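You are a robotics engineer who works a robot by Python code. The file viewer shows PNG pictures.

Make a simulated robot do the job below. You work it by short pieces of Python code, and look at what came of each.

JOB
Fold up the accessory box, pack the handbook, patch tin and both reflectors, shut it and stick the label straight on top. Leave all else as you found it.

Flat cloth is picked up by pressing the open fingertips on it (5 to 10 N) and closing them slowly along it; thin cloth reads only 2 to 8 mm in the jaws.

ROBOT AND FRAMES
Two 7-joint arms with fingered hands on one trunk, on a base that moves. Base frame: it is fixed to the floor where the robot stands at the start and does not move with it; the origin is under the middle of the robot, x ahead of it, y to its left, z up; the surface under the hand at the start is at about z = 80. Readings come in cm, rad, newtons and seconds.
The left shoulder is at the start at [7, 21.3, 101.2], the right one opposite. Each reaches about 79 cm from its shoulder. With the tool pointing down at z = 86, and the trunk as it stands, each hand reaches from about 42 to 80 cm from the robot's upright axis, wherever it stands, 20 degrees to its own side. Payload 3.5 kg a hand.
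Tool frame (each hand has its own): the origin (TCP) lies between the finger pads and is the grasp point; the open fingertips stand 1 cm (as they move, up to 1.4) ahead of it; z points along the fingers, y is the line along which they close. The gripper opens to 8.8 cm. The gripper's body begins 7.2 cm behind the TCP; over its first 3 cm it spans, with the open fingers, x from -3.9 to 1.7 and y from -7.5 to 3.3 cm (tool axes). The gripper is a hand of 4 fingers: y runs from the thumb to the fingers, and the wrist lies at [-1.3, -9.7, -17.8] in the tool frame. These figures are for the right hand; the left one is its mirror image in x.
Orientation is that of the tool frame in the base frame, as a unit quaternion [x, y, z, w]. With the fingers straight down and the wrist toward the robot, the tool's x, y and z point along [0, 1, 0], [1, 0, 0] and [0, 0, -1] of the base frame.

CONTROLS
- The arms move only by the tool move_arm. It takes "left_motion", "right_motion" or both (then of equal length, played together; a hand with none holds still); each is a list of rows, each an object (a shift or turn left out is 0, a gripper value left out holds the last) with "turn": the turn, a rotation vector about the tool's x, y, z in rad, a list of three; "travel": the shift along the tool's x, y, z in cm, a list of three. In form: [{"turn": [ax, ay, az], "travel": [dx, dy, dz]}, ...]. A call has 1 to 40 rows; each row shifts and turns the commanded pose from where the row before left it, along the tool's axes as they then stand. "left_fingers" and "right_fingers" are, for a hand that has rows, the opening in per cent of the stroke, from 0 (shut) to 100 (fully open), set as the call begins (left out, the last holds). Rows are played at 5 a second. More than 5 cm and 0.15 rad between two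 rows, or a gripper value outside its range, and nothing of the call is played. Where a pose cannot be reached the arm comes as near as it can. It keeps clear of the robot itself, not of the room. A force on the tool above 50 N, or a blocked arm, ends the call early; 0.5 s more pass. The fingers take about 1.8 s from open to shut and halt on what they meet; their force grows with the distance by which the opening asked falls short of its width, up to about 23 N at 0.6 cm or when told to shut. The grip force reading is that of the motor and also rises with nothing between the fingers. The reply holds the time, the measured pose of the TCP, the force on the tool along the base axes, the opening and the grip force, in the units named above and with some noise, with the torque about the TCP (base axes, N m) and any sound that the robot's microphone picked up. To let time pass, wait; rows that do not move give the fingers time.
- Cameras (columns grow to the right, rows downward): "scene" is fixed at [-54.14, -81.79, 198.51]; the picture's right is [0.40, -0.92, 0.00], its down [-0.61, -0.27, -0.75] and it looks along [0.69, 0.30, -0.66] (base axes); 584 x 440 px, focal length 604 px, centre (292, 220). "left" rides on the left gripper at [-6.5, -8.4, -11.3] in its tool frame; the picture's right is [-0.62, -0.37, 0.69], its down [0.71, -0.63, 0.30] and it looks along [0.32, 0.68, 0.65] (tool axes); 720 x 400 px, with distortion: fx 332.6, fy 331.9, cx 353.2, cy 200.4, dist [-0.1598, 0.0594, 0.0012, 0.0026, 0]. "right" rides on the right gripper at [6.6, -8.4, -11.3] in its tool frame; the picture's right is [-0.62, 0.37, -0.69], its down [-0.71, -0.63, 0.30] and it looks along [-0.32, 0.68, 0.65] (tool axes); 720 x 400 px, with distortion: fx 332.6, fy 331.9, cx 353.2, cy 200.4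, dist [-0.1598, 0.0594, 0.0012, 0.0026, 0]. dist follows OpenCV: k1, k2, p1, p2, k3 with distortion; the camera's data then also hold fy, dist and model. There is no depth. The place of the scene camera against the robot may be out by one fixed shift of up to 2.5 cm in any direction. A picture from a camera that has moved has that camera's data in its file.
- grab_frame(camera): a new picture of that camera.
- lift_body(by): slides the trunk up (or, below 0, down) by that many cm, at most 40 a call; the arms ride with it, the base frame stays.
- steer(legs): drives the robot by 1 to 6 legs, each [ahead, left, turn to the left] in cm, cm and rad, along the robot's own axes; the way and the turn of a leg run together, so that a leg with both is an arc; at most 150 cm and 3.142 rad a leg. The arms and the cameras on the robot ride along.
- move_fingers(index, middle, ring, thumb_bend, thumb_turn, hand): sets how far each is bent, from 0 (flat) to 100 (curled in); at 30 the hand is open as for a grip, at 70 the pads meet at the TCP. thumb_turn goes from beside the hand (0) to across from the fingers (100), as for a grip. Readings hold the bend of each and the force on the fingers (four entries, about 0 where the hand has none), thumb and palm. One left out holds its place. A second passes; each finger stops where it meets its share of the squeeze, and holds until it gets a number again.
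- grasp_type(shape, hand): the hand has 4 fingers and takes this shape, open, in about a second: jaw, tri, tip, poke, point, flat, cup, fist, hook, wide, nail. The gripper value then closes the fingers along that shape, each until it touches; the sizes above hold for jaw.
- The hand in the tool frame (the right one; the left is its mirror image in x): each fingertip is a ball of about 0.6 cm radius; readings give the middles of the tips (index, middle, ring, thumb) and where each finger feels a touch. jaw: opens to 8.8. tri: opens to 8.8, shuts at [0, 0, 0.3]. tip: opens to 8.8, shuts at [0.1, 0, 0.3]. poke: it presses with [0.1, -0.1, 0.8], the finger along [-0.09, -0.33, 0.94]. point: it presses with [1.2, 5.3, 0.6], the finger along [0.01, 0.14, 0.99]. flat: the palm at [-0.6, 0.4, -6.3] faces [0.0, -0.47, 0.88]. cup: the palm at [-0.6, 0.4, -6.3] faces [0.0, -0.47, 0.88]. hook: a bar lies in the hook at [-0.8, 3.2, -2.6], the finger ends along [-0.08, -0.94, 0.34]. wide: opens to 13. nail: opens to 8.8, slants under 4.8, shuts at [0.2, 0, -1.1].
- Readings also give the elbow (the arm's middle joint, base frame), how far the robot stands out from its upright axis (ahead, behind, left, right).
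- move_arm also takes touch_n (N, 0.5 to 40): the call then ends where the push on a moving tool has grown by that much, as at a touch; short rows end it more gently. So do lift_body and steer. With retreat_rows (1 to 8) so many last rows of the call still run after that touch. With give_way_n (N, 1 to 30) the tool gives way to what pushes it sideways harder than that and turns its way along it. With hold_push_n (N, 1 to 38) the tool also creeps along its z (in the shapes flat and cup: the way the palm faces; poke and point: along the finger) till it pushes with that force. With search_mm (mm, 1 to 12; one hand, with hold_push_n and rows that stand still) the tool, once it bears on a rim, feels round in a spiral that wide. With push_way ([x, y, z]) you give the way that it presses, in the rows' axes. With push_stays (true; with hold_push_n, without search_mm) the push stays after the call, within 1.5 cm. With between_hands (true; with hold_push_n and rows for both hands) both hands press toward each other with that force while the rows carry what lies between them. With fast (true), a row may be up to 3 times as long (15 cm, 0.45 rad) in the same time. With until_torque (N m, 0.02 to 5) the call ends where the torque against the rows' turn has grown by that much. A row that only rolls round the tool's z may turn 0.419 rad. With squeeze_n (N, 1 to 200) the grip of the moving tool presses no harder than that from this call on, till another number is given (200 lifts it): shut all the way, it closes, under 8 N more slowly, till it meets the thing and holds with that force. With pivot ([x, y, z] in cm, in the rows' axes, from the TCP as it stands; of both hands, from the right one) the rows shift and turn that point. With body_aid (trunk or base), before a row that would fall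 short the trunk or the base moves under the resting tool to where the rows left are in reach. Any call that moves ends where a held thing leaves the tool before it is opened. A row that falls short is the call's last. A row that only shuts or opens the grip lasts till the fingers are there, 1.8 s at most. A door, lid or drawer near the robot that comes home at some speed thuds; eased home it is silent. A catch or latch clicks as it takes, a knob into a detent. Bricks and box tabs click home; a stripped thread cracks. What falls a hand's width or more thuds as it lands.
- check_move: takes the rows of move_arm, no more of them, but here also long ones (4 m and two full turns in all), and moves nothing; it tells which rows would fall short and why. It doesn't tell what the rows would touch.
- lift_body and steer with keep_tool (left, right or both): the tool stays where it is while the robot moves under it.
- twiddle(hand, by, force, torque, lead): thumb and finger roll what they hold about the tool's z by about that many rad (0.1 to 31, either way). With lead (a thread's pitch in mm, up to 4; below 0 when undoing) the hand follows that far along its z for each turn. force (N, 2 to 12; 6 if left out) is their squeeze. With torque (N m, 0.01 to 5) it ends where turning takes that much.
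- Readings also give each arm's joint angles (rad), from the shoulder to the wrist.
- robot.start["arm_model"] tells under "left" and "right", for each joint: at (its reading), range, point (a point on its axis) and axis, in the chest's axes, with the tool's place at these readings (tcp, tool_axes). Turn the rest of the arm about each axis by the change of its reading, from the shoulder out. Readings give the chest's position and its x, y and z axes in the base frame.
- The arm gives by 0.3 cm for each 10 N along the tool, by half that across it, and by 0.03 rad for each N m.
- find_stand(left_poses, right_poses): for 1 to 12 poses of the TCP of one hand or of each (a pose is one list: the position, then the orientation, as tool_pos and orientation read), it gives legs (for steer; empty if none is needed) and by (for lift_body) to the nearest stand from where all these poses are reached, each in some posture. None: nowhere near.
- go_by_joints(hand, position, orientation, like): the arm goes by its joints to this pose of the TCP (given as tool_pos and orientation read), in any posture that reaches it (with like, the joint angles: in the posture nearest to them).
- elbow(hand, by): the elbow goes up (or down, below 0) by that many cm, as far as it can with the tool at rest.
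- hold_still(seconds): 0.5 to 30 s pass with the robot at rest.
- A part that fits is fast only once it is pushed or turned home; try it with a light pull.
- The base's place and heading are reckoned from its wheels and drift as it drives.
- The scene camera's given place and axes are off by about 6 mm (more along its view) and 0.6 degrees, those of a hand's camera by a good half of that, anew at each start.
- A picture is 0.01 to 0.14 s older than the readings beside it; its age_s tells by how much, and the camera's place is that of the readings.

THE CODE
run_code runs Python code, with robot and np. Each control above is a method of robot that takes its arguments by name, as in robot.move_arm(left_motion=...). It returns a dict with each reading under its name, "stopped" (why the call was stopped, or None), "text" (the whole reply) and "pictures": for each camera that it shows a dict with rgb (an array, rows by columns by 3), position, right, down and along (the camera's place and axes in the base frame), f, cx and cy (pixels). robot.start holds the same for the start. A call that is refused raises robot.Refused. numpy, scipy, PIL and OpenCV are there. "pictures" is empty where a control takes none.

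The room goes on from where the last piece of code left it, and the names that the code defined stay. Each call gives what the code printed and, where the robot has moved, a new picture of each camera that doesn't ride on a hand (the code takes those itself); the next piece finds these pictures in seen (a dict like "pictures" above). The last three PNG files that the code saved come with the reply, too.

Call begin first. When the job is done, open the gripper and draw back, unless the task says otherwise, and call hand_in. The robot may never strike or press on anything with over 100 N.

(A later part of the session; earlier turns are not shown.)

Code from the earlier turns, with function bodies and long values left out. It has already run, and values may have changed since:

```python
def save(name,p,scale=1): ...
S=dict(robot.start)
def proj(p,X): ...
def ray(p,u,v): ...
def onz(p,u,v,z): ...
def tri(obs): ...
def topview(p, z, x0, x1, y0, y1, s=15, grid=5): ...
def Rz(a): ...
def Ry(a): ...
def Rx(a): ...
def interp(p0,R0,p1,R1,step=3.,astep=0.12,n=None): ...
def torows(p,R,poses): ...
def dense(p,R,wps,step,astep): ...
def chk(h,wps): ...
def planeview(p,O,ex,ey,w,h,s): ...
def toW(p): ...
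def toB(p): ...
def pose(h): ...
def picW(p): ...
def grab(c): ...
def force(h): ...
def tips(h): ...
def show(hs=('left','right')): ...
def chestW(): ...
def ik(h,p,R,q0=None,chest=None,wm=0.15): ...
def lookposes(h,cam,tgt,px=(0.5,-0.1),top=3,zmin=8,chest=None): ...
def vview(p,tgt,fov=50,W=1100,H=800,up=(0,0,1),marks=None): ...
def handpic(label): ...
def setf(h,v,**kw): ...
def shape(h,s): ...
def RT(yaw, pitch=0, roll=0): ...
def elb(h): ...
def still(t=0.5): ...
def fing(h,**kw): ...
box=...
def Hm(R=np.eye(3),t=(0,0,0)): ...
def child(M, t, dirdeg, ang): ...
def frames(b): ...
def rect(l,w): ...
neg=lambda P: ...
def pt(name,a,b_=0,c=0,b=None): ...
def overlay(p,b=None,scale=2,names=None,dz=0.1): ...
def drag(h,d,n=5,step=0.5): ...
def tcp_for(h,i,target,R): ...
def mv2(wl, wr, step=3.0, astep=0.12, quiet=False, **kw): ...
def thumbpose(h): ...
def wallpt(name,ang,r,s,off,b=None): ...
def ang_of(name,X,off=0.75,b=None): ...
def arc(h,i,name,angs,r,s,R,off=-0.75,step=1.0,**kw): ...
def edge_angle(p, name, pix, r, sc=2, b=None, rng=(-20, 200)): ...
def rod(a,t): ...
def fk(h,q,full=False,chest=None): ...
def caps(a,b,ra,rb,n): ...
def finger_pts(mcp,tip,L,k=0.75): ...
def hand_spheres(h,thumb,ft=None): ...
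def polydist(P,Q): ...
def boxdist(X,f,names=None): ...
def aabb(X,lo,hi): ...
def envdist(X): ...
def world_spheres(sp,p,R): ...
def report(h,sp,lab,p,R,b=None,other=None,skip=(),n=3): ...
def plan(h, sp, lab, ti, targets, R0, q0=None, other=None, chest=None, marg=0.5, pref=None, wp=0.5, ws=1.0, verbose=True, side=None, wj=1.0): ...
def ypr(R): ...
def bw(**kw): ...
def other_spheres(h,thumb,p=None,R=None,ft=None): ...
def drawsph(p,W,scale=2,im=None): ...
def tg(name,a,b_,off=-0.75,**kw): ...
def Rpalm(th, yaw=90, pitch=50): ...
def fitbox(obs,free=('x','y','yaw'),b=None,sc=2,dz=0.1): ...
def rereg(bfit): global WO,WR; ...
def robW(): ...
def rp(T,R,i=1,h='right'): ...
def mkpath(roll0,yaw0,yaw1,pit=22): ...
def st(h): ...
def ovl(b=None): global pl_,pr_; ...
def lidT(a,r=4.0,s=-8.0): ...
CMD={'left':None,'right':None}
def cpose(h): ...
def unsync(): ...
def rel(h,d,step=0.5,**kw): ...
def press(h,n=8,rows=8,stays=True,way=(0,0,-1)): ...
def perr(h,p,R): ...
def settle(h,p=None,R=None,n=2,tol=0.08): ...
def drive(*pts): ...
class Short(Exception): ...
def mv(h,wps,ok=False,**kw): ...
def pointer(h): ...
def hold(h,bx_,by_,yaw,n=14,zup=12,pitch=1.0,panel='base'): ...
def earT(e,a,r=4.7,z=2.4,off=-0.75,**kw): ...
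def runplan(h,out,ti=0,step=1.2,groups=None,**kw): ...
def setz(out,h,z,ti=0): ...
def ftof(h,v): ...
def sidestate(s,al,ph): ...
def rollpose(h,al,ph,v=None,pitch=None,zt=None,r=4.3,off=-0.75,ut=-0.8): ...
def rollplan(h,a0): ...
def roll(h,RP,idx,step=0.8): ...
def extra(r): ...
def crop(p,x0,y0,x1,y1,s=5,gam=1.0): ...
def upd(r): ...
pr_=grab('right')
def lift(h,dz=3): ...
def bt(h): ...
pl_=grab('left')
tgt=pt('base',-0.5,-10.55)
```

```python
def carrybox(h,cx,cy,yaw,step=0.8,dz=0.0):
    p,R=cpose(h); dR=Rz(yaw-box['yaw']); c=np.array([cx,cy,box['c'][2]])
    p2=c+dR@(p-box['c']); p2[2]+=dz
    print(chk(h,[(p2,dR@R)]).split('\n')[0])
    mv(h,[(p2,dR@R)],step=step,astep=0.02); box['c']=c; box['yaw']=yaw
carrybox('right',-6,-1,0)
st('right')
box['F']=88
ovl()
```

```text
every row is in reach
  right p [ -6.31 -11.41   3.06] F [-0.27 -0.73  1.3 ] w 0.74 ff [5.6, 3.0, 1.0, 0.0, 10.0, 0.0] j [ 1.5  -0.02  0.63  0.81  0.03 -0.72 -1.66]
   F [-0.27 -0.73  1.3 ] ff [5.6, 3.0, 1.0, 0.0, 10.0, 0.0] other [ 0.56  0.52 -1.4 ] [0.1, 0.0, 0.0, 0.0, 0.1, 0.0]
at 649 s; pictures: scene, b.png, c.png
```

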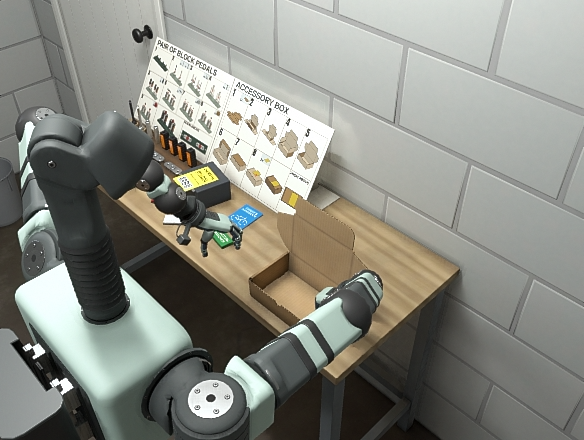

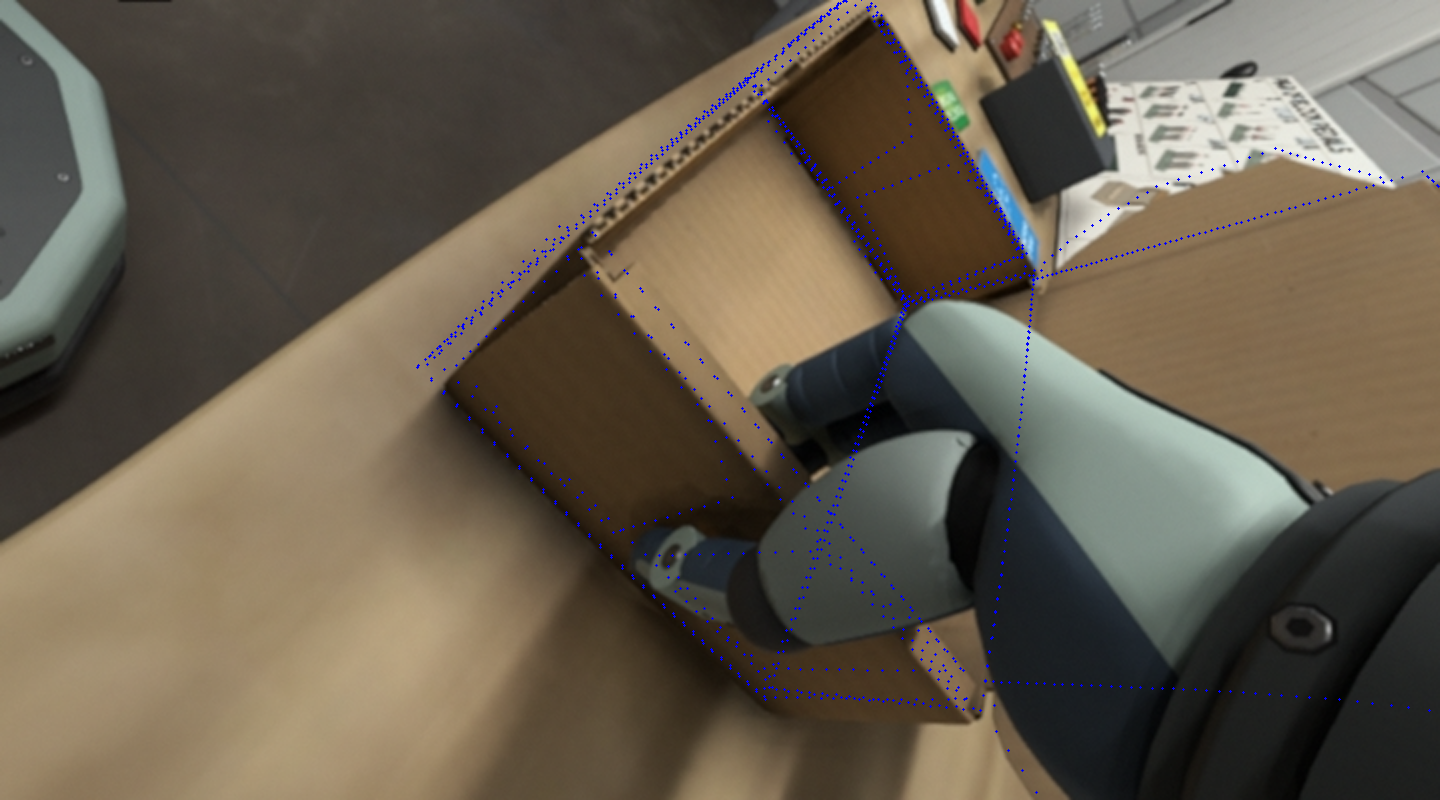

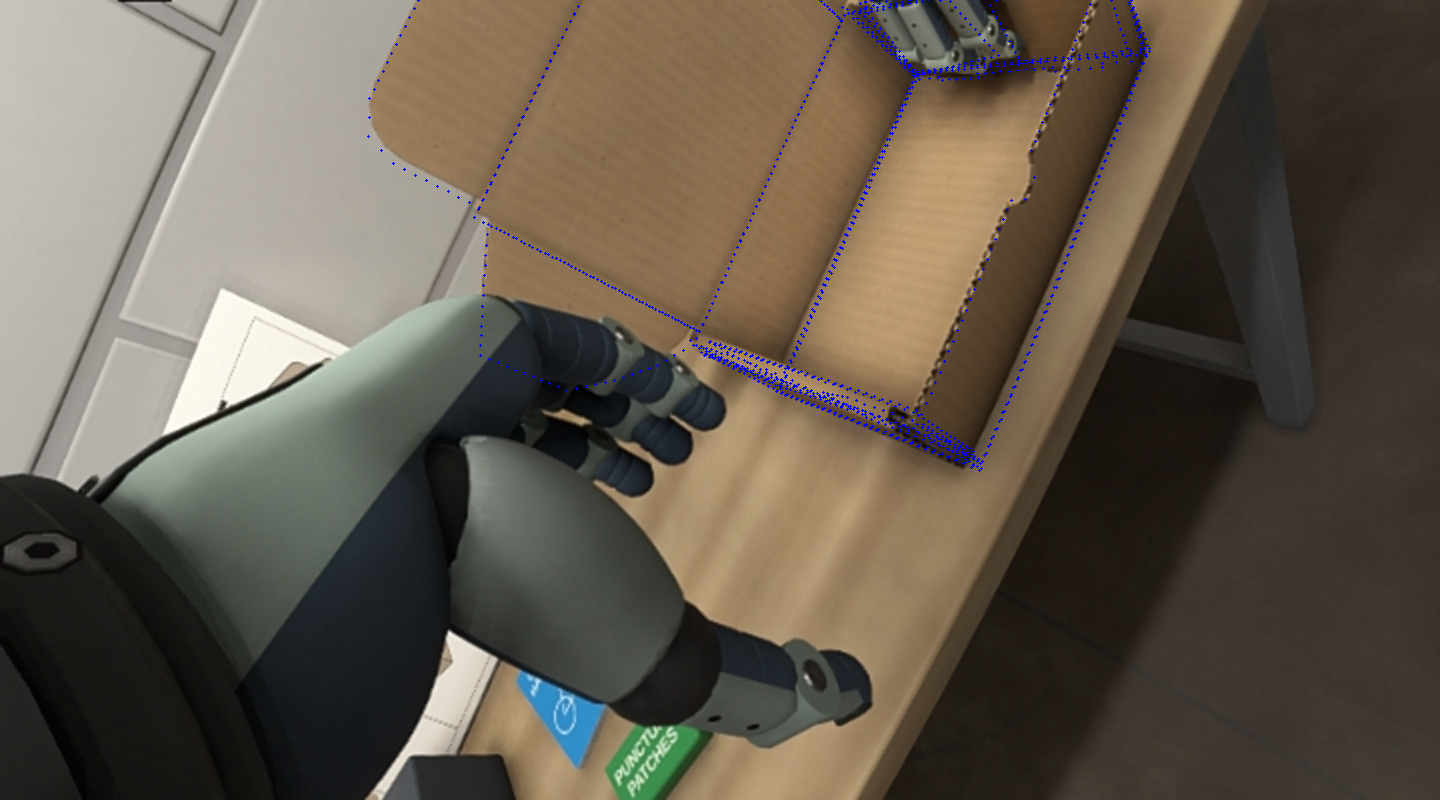

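```python
setf('right',40,squeeze_n=200); still(0.6); st('right')
lift('right',9); st('right')
mv('right',[([-12,-18,15],RT(65)),([-17,-23,17],RT(35))],quiet=True)
ovl()
pA_l,pA_r=pl_,pr_
print(S['trunk travel'] if 'trunk travel' in S else [k for k in S])
```

```text
F [-0.63 -0.33  0.4 ] ff [0.0, 0.1, 0.0, 0.1, 0.1, 0.0] other [ 0.53  0.29 -0.5 ] [0.1, 0.0, 0.1, 0.0, 0.0, 0.0]
   F [ 0.13 -0.06 -0.3 ] ff [0.0, 0.1, 0.0, 0.0, 0.1, 0.0] other [-0.51  0.24 -0.3 ] [0.1, 0.1, 0.1, 0.1, 0.1, 0.0]
['stopped', 'text', 'time_s', 'left_tool_pos', 'left_orientation', 'left_contact_force', 'left_ft_torque', 'left_width', 'left_finger_force', 'left_shape', 'left_bend', 'left_finger forces', 'left_fingertips', 'left_joint angles', 'left_elbow', 'right_tool_pos', 'right_orientation', 'right_contact_force', 'right_ft_torque', 'right_width', 'right_finger_force', 'right_shape', 'right_bend', 'right_finger forces', 'right_fingertips', 'right_joint angles', 'right_elbow', 'trunk travel left (down, up)', 'robot x, y, heading', 'stands out', 'chest position', 'chest axes', 'pictures', 'arm_model', "left joints allow a turn about the tool's z of", 'right hand out of reach, approached as far as the arm can', "right joints allow a turn about the tool's z of", 'left_mean force', 'right_mean force', 'stopped in row 8 (left hand)', 'left_still pressing with', 'left_touch', 'right_touch', 'stopped in row 2 (left hand)', 'right_still pressing with']
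at 657 s; pictures: scene, b.png, c.png
```

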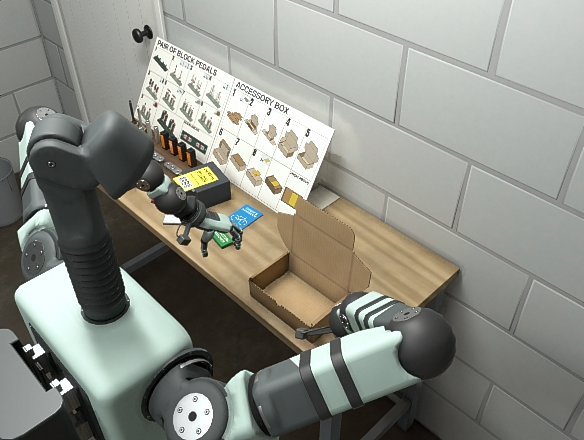

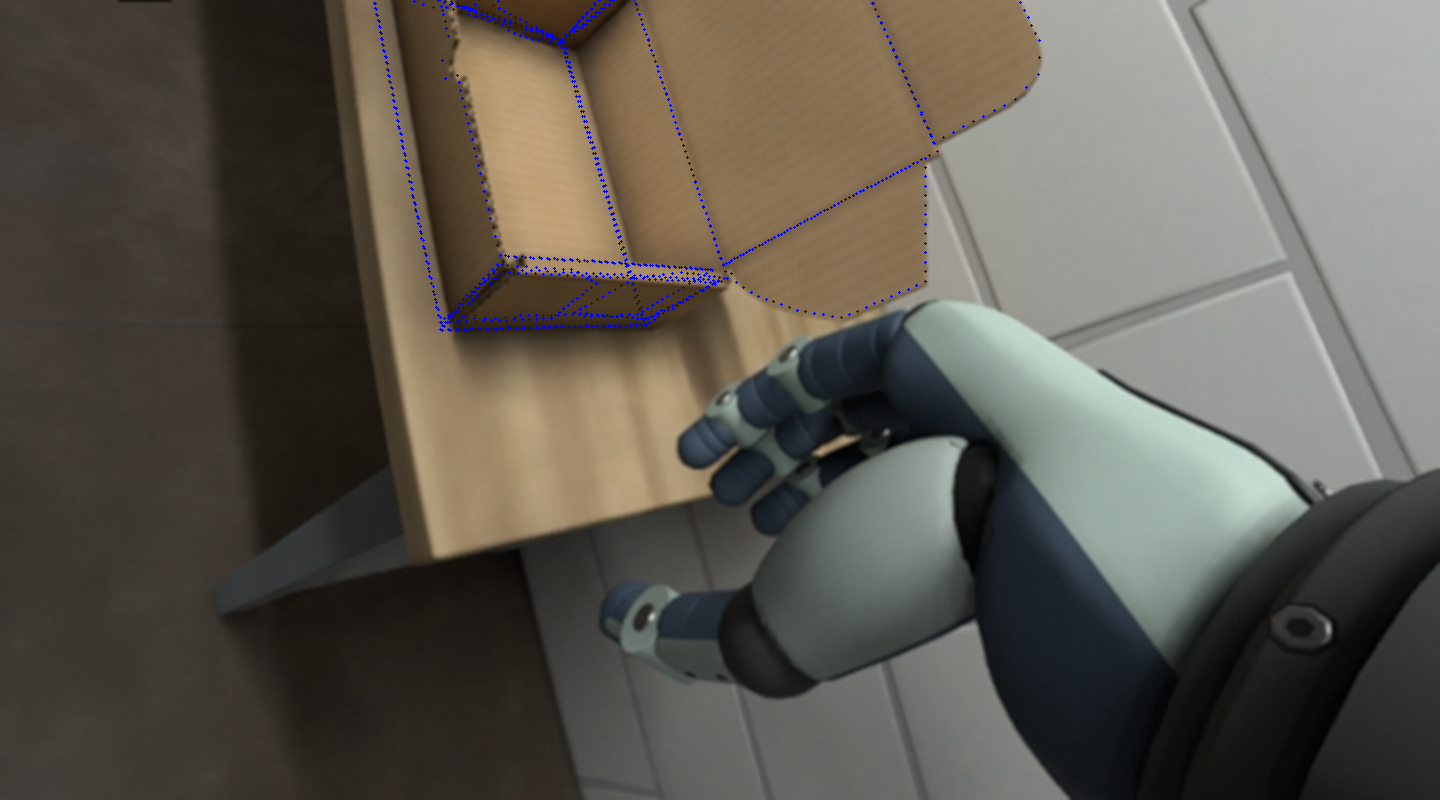

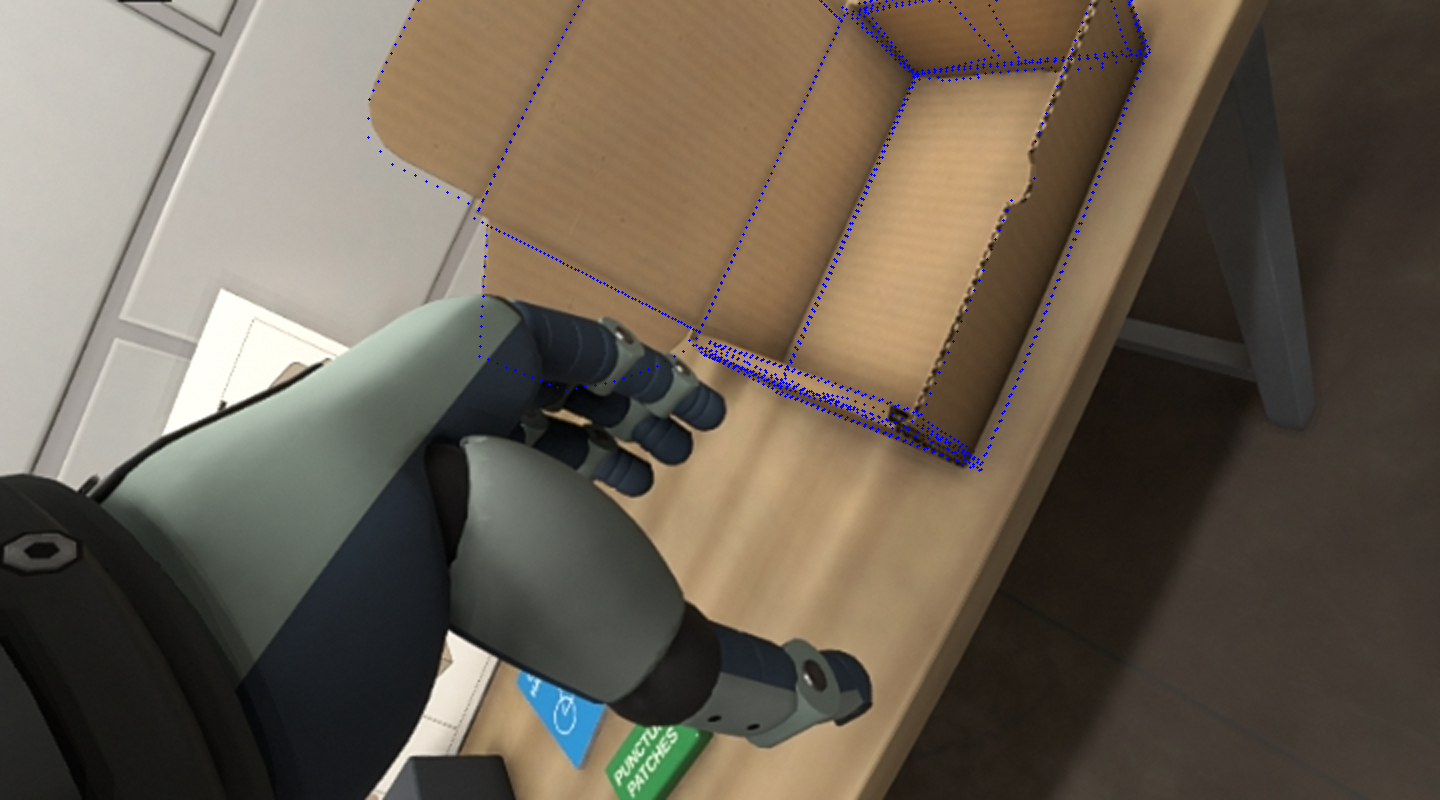

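```python
x,y,h=robW(); print(x,y,h,S['stands out'])
drive((-59.5,10,h))
ovl()
```

```text
-62.22321519662368 -9.859535228776718 -2.9522104896446653 [51.8, 26.5, 54.5, 44.4]
rob [-59.27  10.23  -3.01] chest [-59.    10.77  43.18]
at 659 s; pictures: scene, b.png, c.png
```

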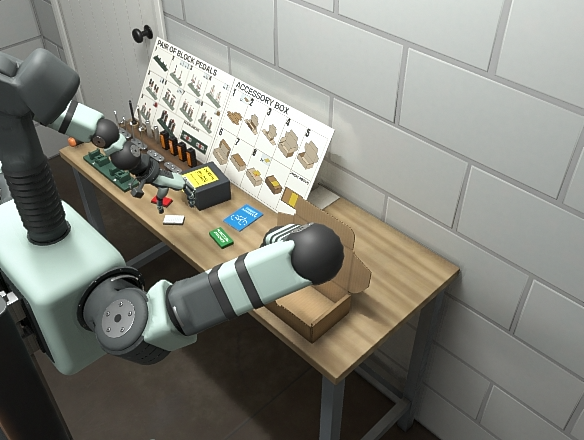

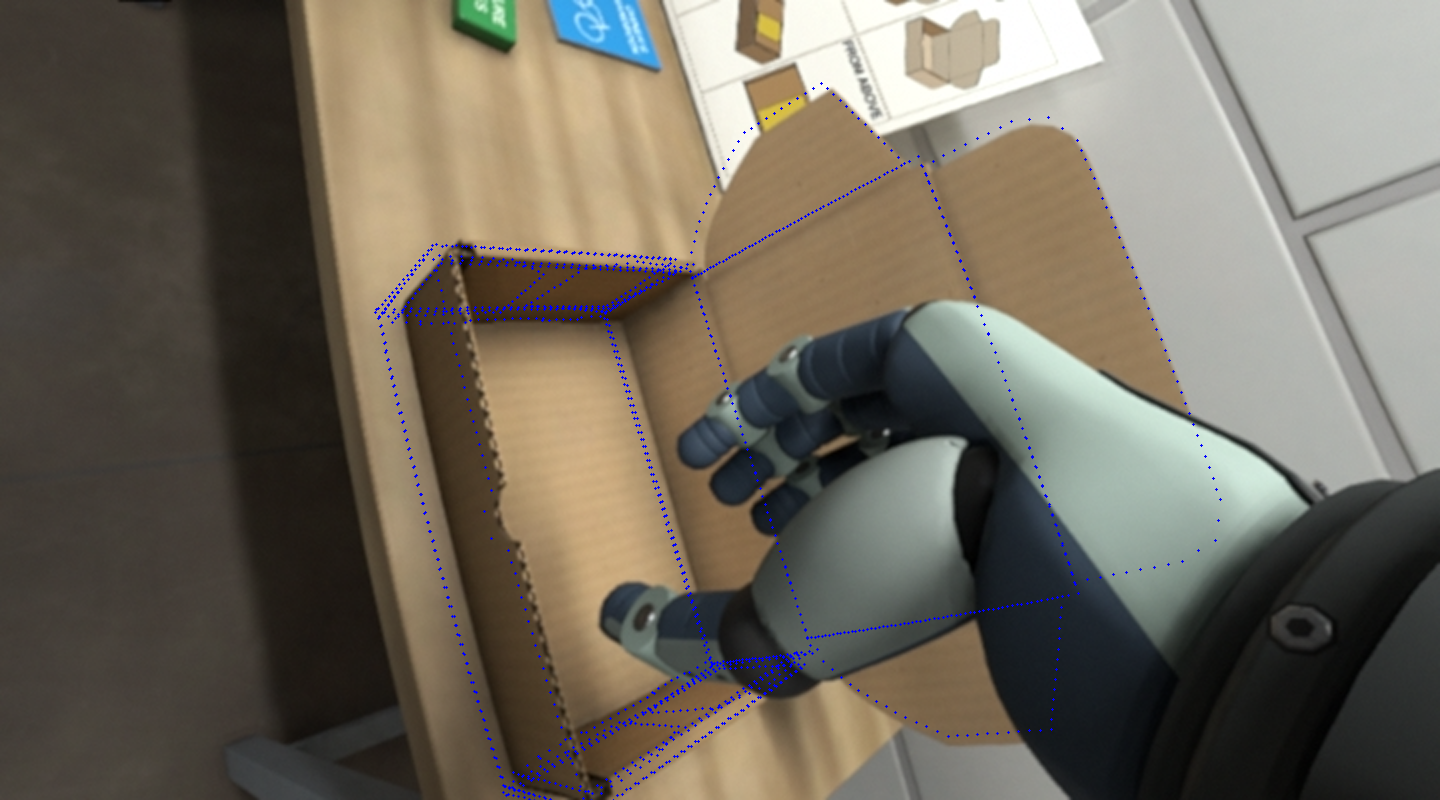

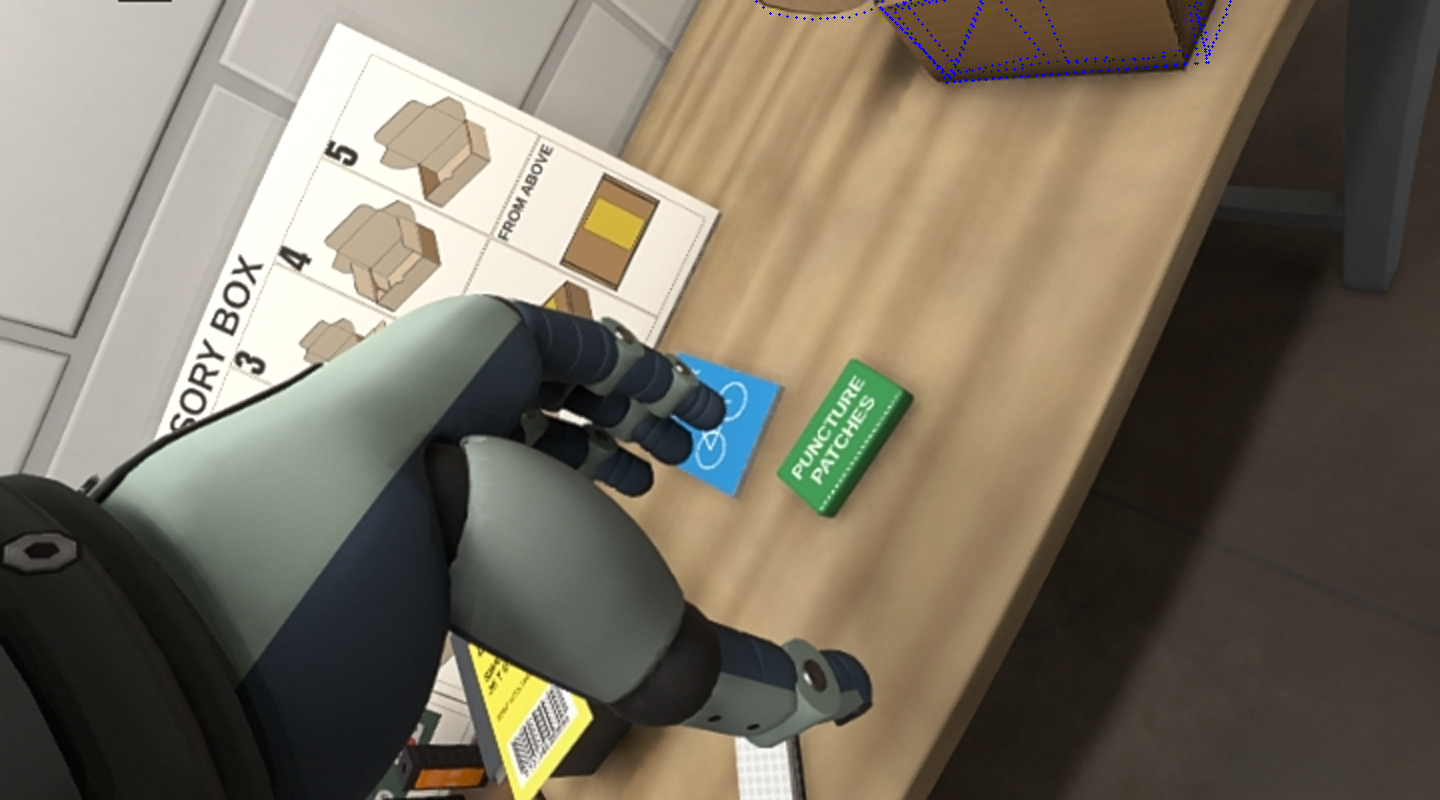

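```python
V=[pl_]
for p,R in [((-8,41,14),RT(-25)),((-13,52,15),RT(-25)),((-13,64,16),RT(-25))]:
    mv('left',[(p,R)],quiet=True); still(0.5); V.append(grab('left'))
save('a.png',V[1],2); save('b.png',V[2],2); save('c.png',V[3],2)
```

```text
at 664 s; pictures: scene, a.png, b.png, c.png
```

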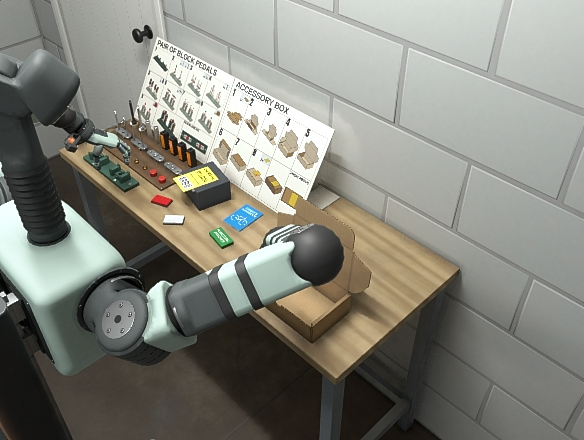

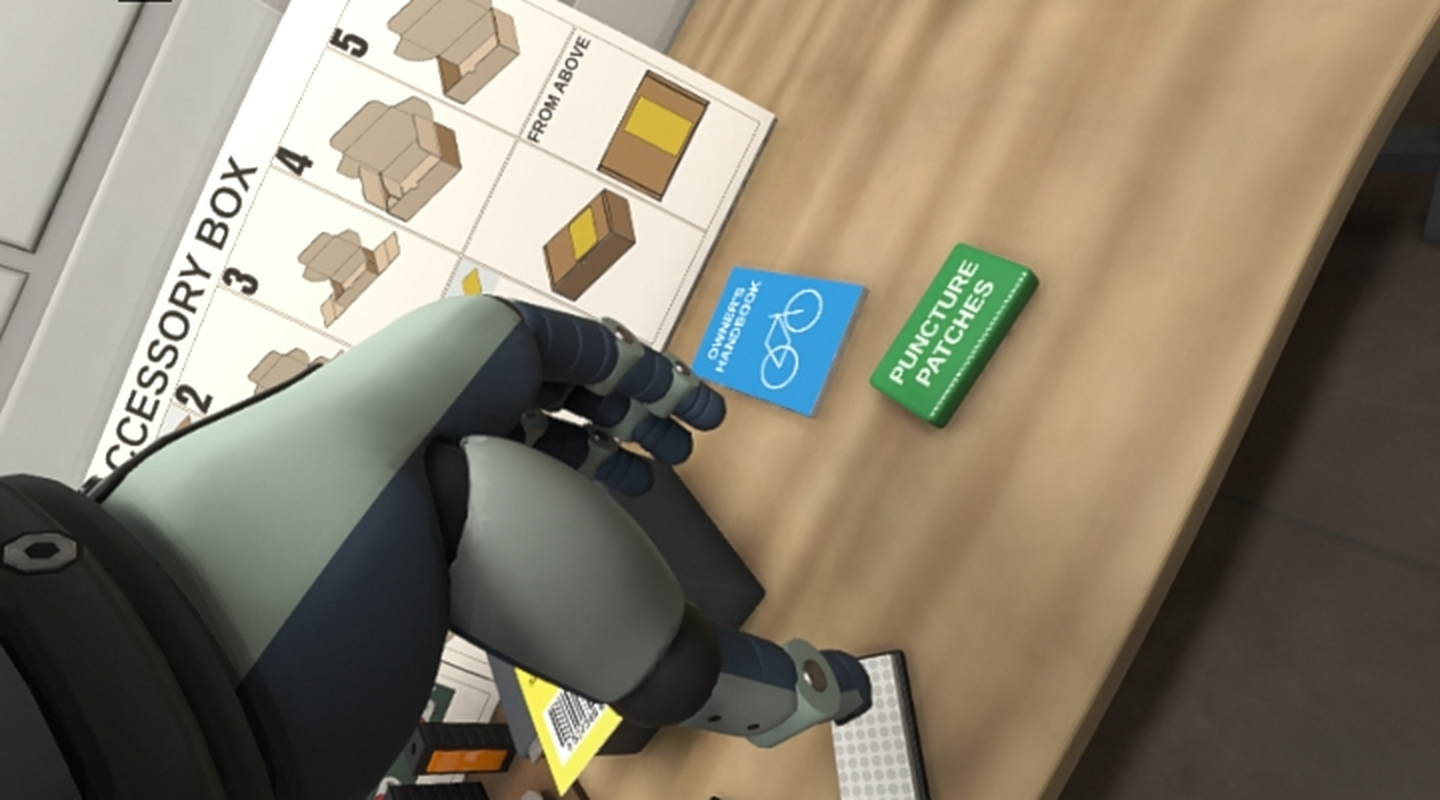

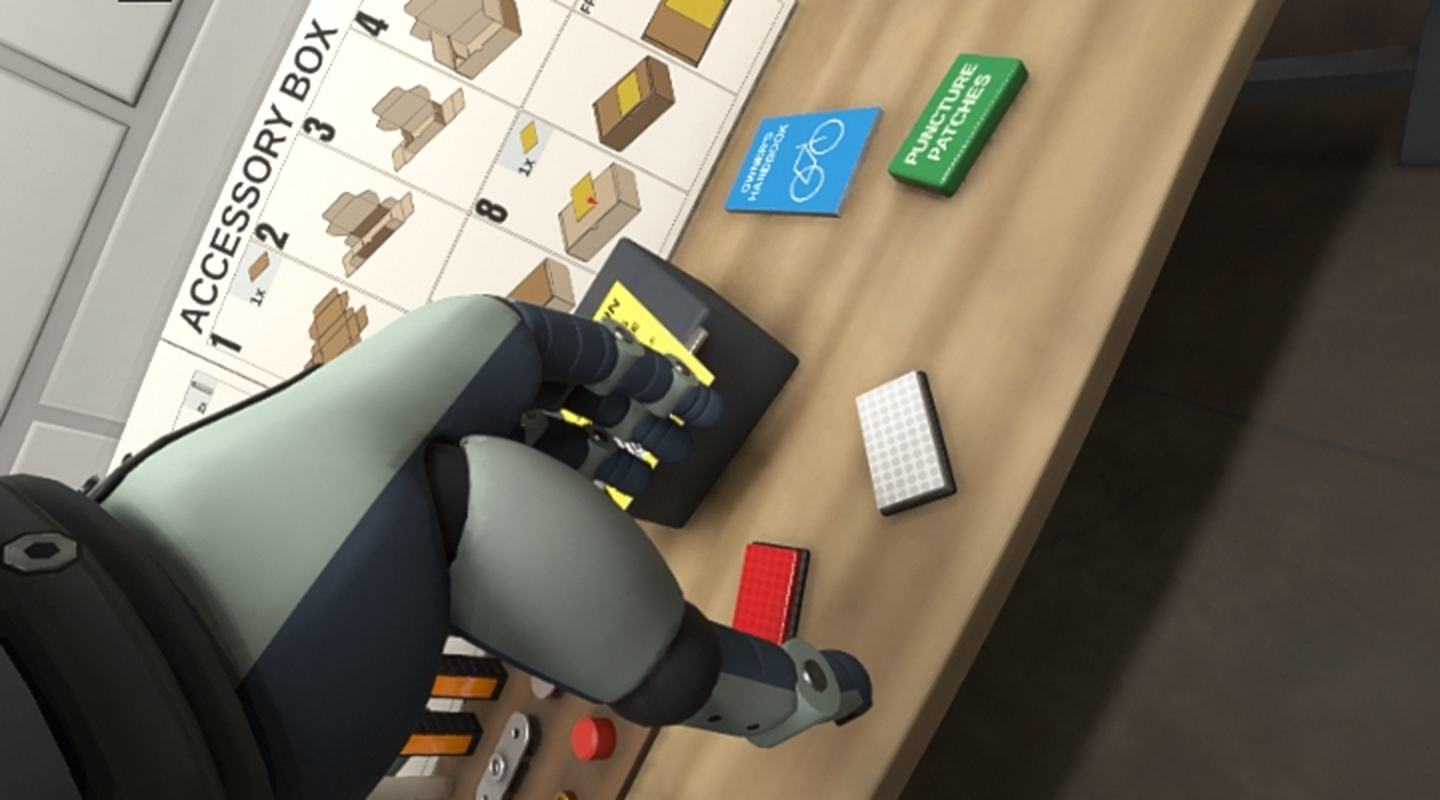

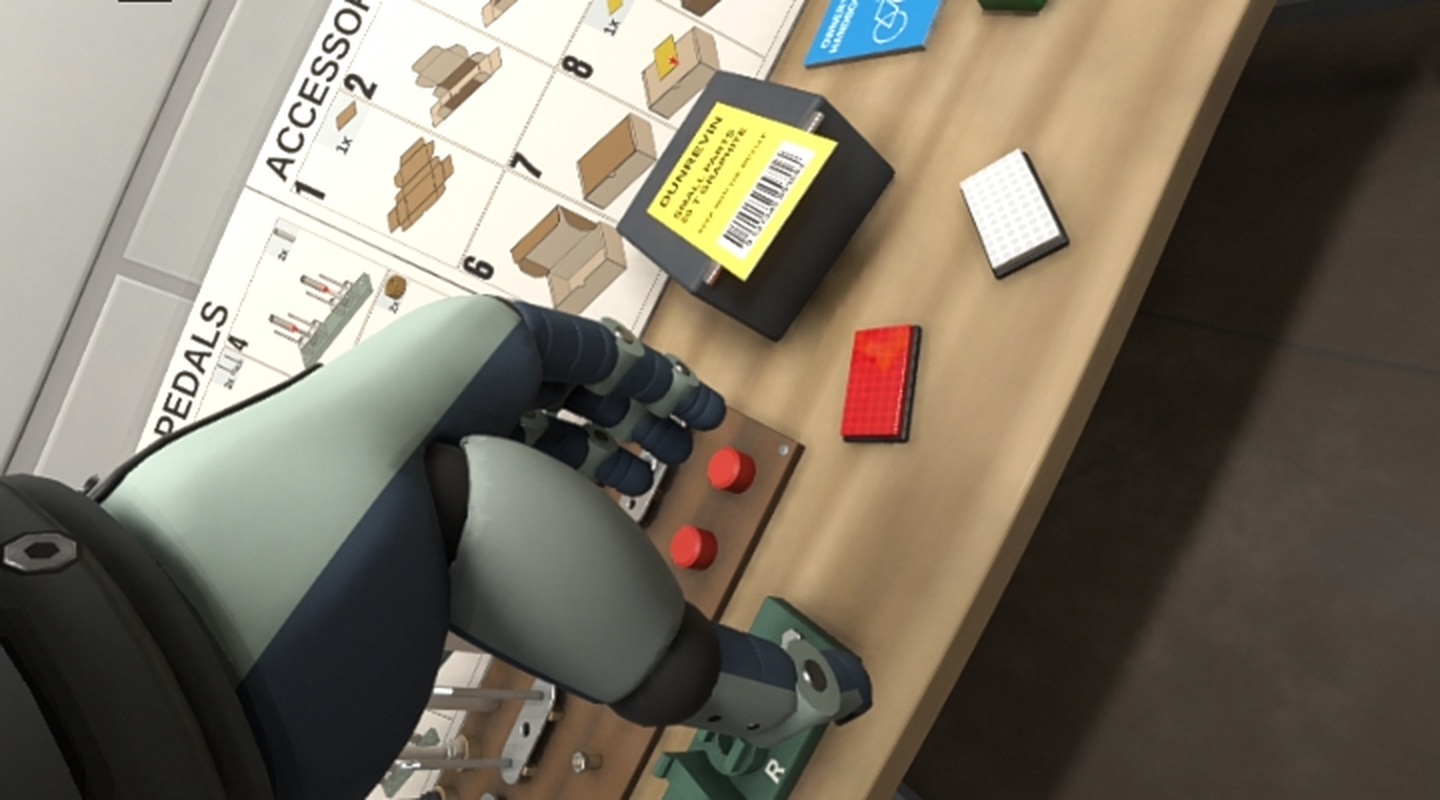

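```python
def T2(*o):
    X,e=tri([(V[i],(u+.5)/2-.5,(v+.5)/2-.5) for i,u,v in o]); print(np.round(X,2),np.round(e,1)); return X
print('book'); bk=[T2((1,735,267),(2,758,112)),T2((1,865,285),(2,881,107),(0,779,386)),T2((1,811,414),(2,837,212),(0,732,494),(3,922,45)),T2((2,724,208),(3,805,64))]
print('tin'); tn=[T2((1,958,243),(2,960,54),(0,853,359)),T2((1,1032,267),(2,1024,58),(0,906,391)),T2((1,936,423),(2,947,189),(0,823,515)),T2((1,869,380),(2,889,171),(0,777,473))]
print('white'); wh=[T2((2,855,397),(3,959,184)),T2((2,917,371),(3,1020,149)),T2((2,945,485),(3,1060,232)),T2((2,881,508),(3,995,269))]
print('red'); T2((2,748,543),(3,857,329)); T2((2,796,548),(3,912,325))
print('label'); T2((3,719,102),(2,618,282)); T2((3,838,143),(2,715,381),(0,594,716)); T2((3,745,280),(2,626,510),(1,561,795))
print('disp'); T2((3,894,173),(2,798,362),(1,765,594)); T2((3,776,340),(2,682,527)); T2((3,717,71),(2,624,238)); T2((3,821,96),(2,708,309))
save('a.png',crop(V[1],660,220,1080,460,7)); save('b.png',crop(V[2],680,30,1080,280,7)); save('c.png',crop(V[3],600,50,1100,460,5))
```

```text
book
[12.07 30.7   1.52] [1.4 1.3]
[ 3.24 30.01  0.25] [0.7 0.7 0.3]
[ 3.23 36.92  0.1 ] [0.8 0.8 0.6 0.5]
[12.74 37.38  0.4 ] [0.6 0.5]
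tin
[-1.31 27.39  0.81] [1.  0.3 0.7]
[-5.22 28.14  0.94] [1.5 0.7 0.7]
[-3.67 35.4   0.66] [0.6 1.2 0.7]
[ 0.25 34.55  0.76] [1.2 1.1 0.1]
white
[-3.59 46.62  0.56] [0.3 0.3]
[-6.22 44.57  0.61] [0.1 0. ]
[-9.85 48.85  0.85] [0.1 0.1]
[-7.31 50.87  0.49] [0.1 0.1]
red
[-1.46 55.36  0.89] [0.3 0.3]
[-4.12 54.37  0.49] [1.3 1.2]
label
[ 9.26 45.61  7.48] [0.2 0.2]
[-1.33 48.59  7.23] [0.9 1.5 1. ]
[ 0.6  55.87  7.39] [0.9 1.6 2.2]
disp
[ 1.33 45.78 -0.  ] [0.5 0.1 0.6]
[ 4.58 56.97 -0.12] [0.4 0.4]
[11.86 42.79  6.94] [0.3 0.3]
[ 1.27 45.7   7.13] [0.1 0.1]
at 664 s; pictures: a.png, b.png, c.png
```

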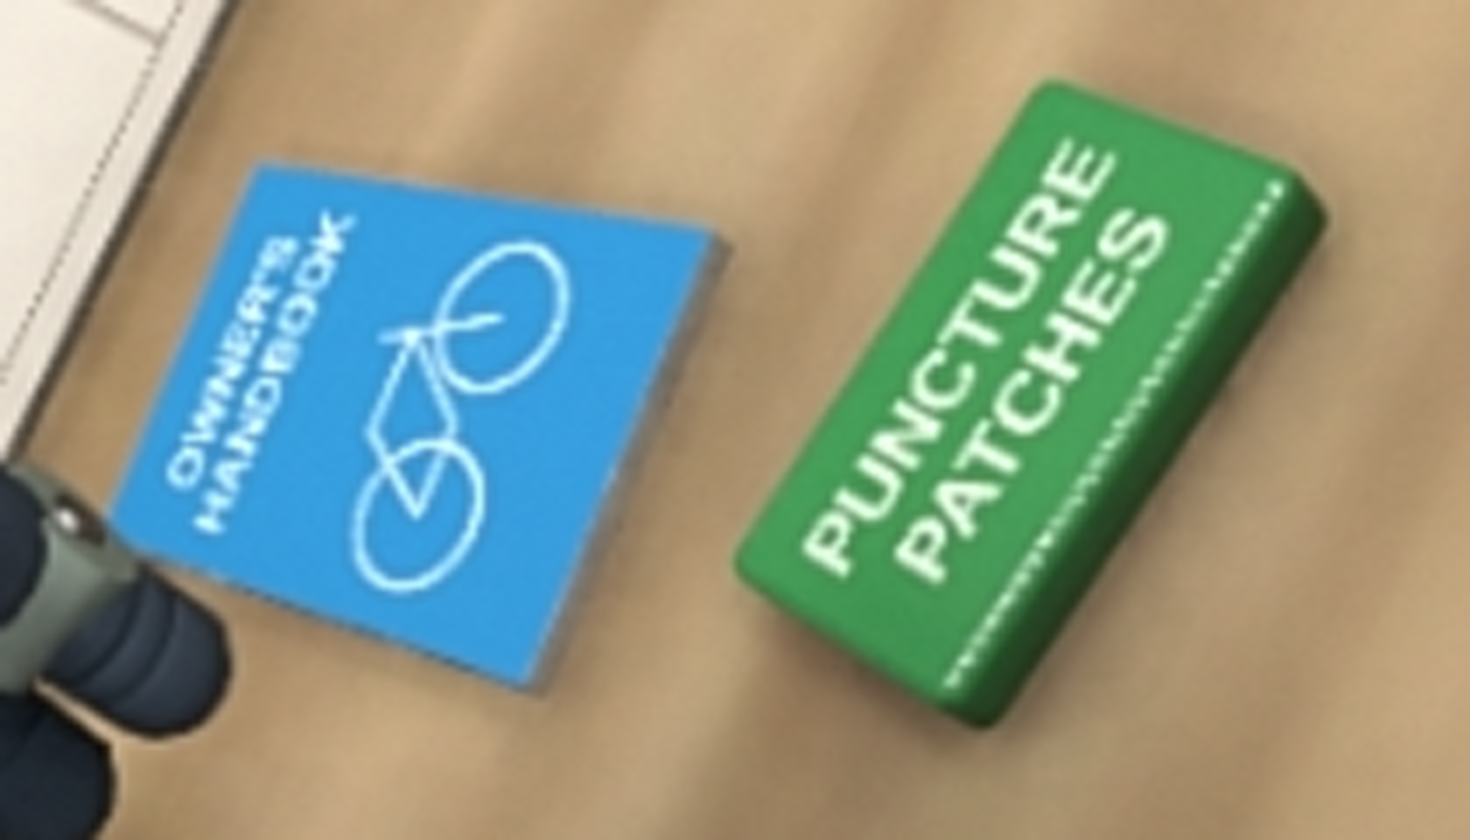

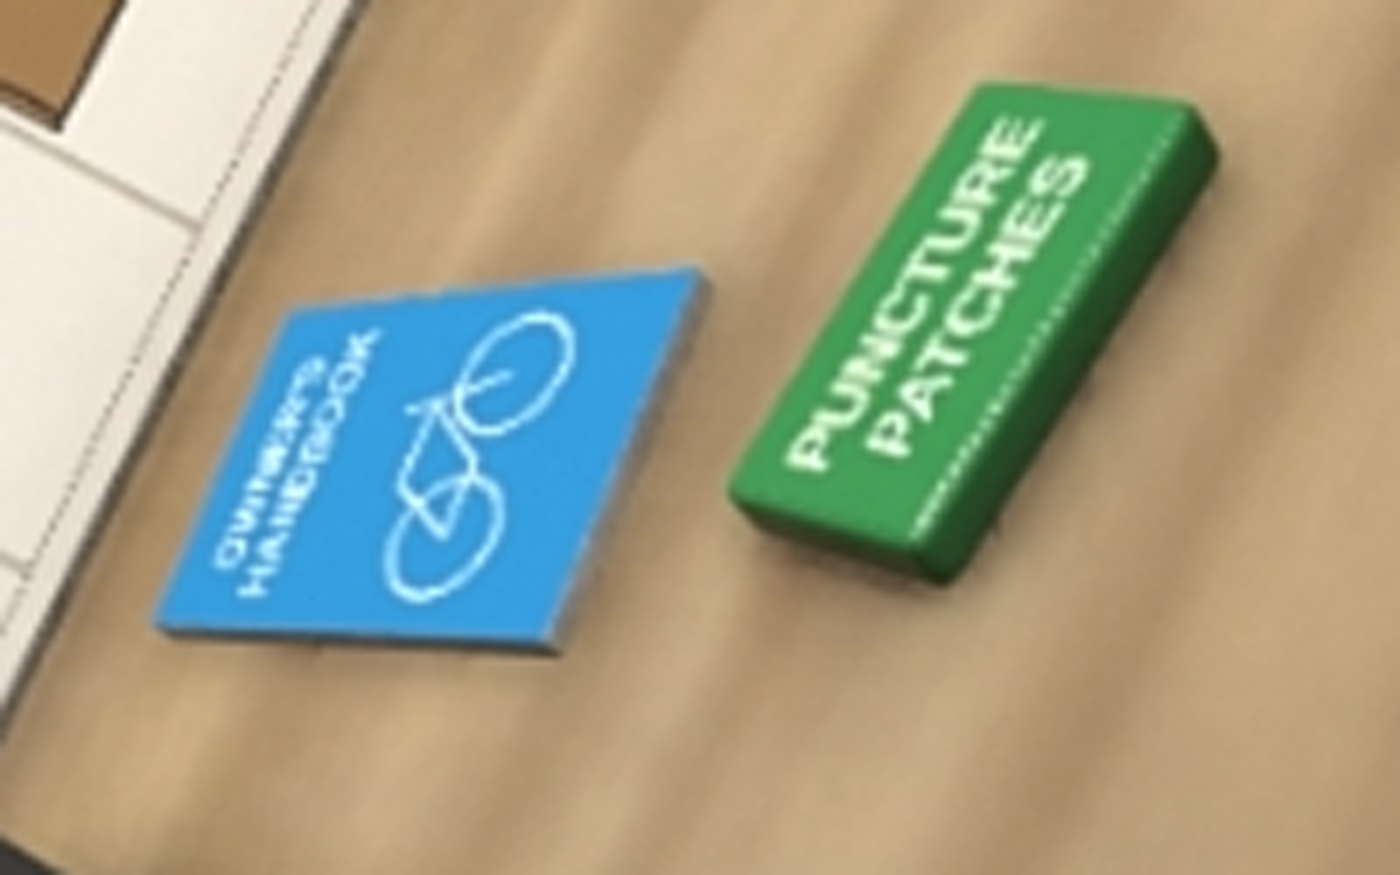

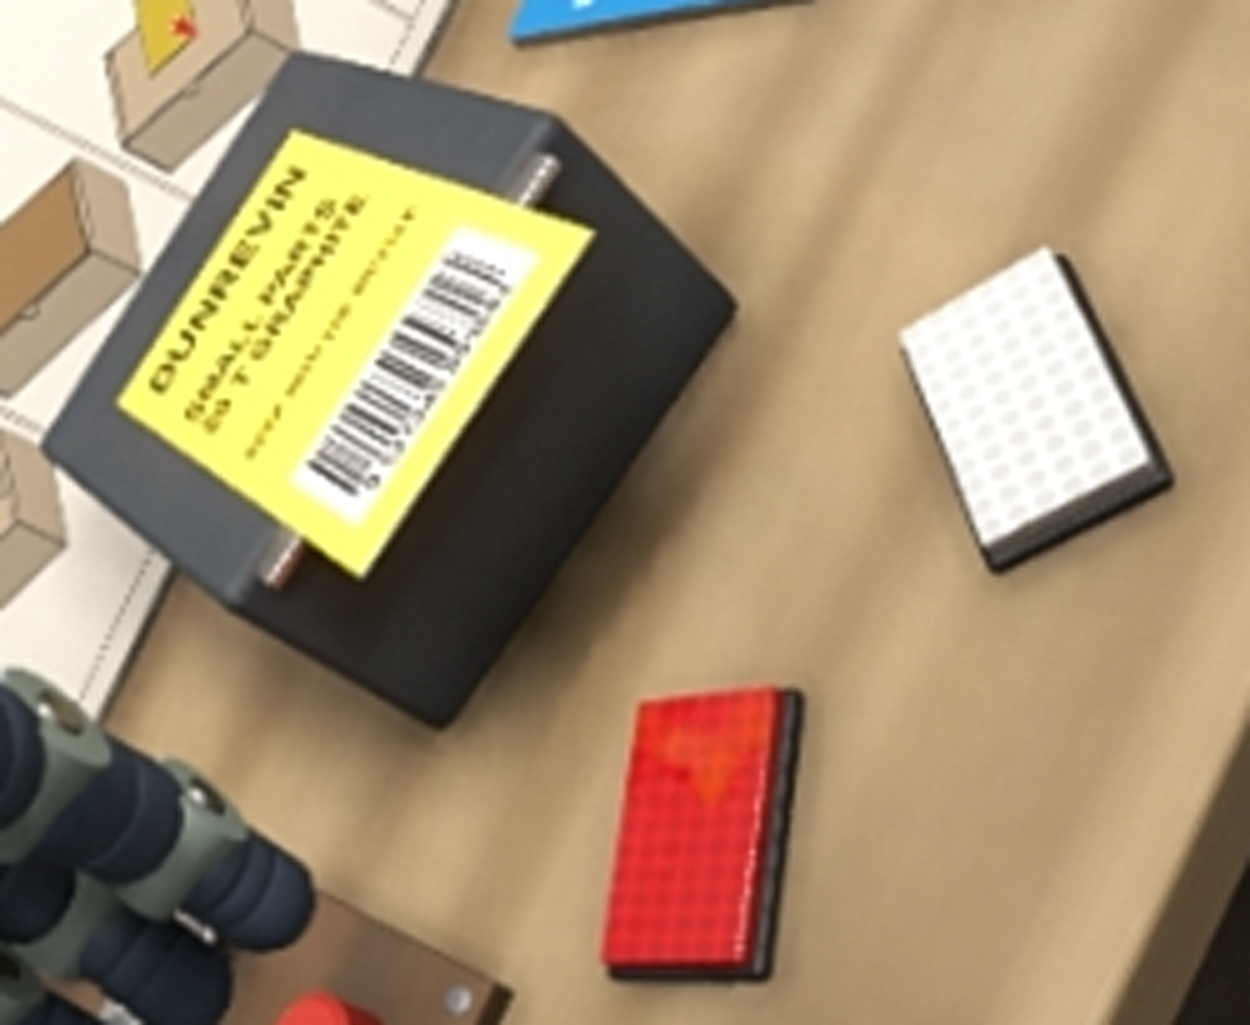

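```python
def cp(x0,y0,s,u,v): return (x0//2+(u+.5)/s-.5, y0//2+(v+.5)/s-.5)
def thick(p,top,bot,z0=0):
    B=onz(p,*bot,z0); zs=np.arange(0,3,0.02); e=[np.linalg.norm(proj(p,B+[0,0,z])[0]-top) for z in zs]; i=int(np.argmin(e)); return np.round(B,2),round(zs[i],2),round(e[i],2)
print(thick(V[2],cp(680,30,7,550,640),cp(680,30,7,562,654)))
print(thick(V[2],cp(680,30,7,157,625),cp(680,30,7,165,637)))
print(thick(V[1],cp(660,220,7,715,232),cp(660,220,7,733,247)))
print(thick(V[1],cp(660,220,7,528,686),cp(660,220,7,546,695)))
print('tin',thick(V[2],cp(680,30,7,915,548),cp(680,30,7,948,585)),thick(V[1],cp(660,220,7,1292,172),cp(660,220,7,1327,215)))
print('white',thick(V[3],cp(600,50,5,1150,462),cp(600,50,5,1173,485)))
a=topview(V[1],0.4,-12,16,24,42,s=30,grid=2); b=topview(V[3],0.8,-14,8,40,70,s=30,grid=2); c=topview(V[1],1.2,-12,16,24,42,s=30,grid=2)
save('a.png',np.hstack([a,c])); save('b.png',b); save('c.png',topview(V[3],7.2,-6,18,40,60,s=35,grid=2))
```

```text
(array([ 2.85, 37.1 , -0.  ]), np.float64(0.4), np.float64(0.37))
(array([12.96, 37.41,  0.  ]), np.float64(0.32), np.float64(0.7))
(array([ 3.16, 30.12,  0.  ]), np.float64(0.48), np.float64(0.1))
(array([ 3.01, 37.06,  0.  ]), np.float64(0.44), np.float64(0.05))
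tin (array([-3.69, 35.47,  0.  ]), np.float64(1.02), np.float64(0.11)) (array([-5.11, 28.28,  0.  ]), np.float64(1.16), np.float64(0.12))
white (array([-10.01,  48.96,   0.  ]), np.float64(0.98), np.float64(1.32))
at 664 s; pictures: a.png, b.png, c.png
```

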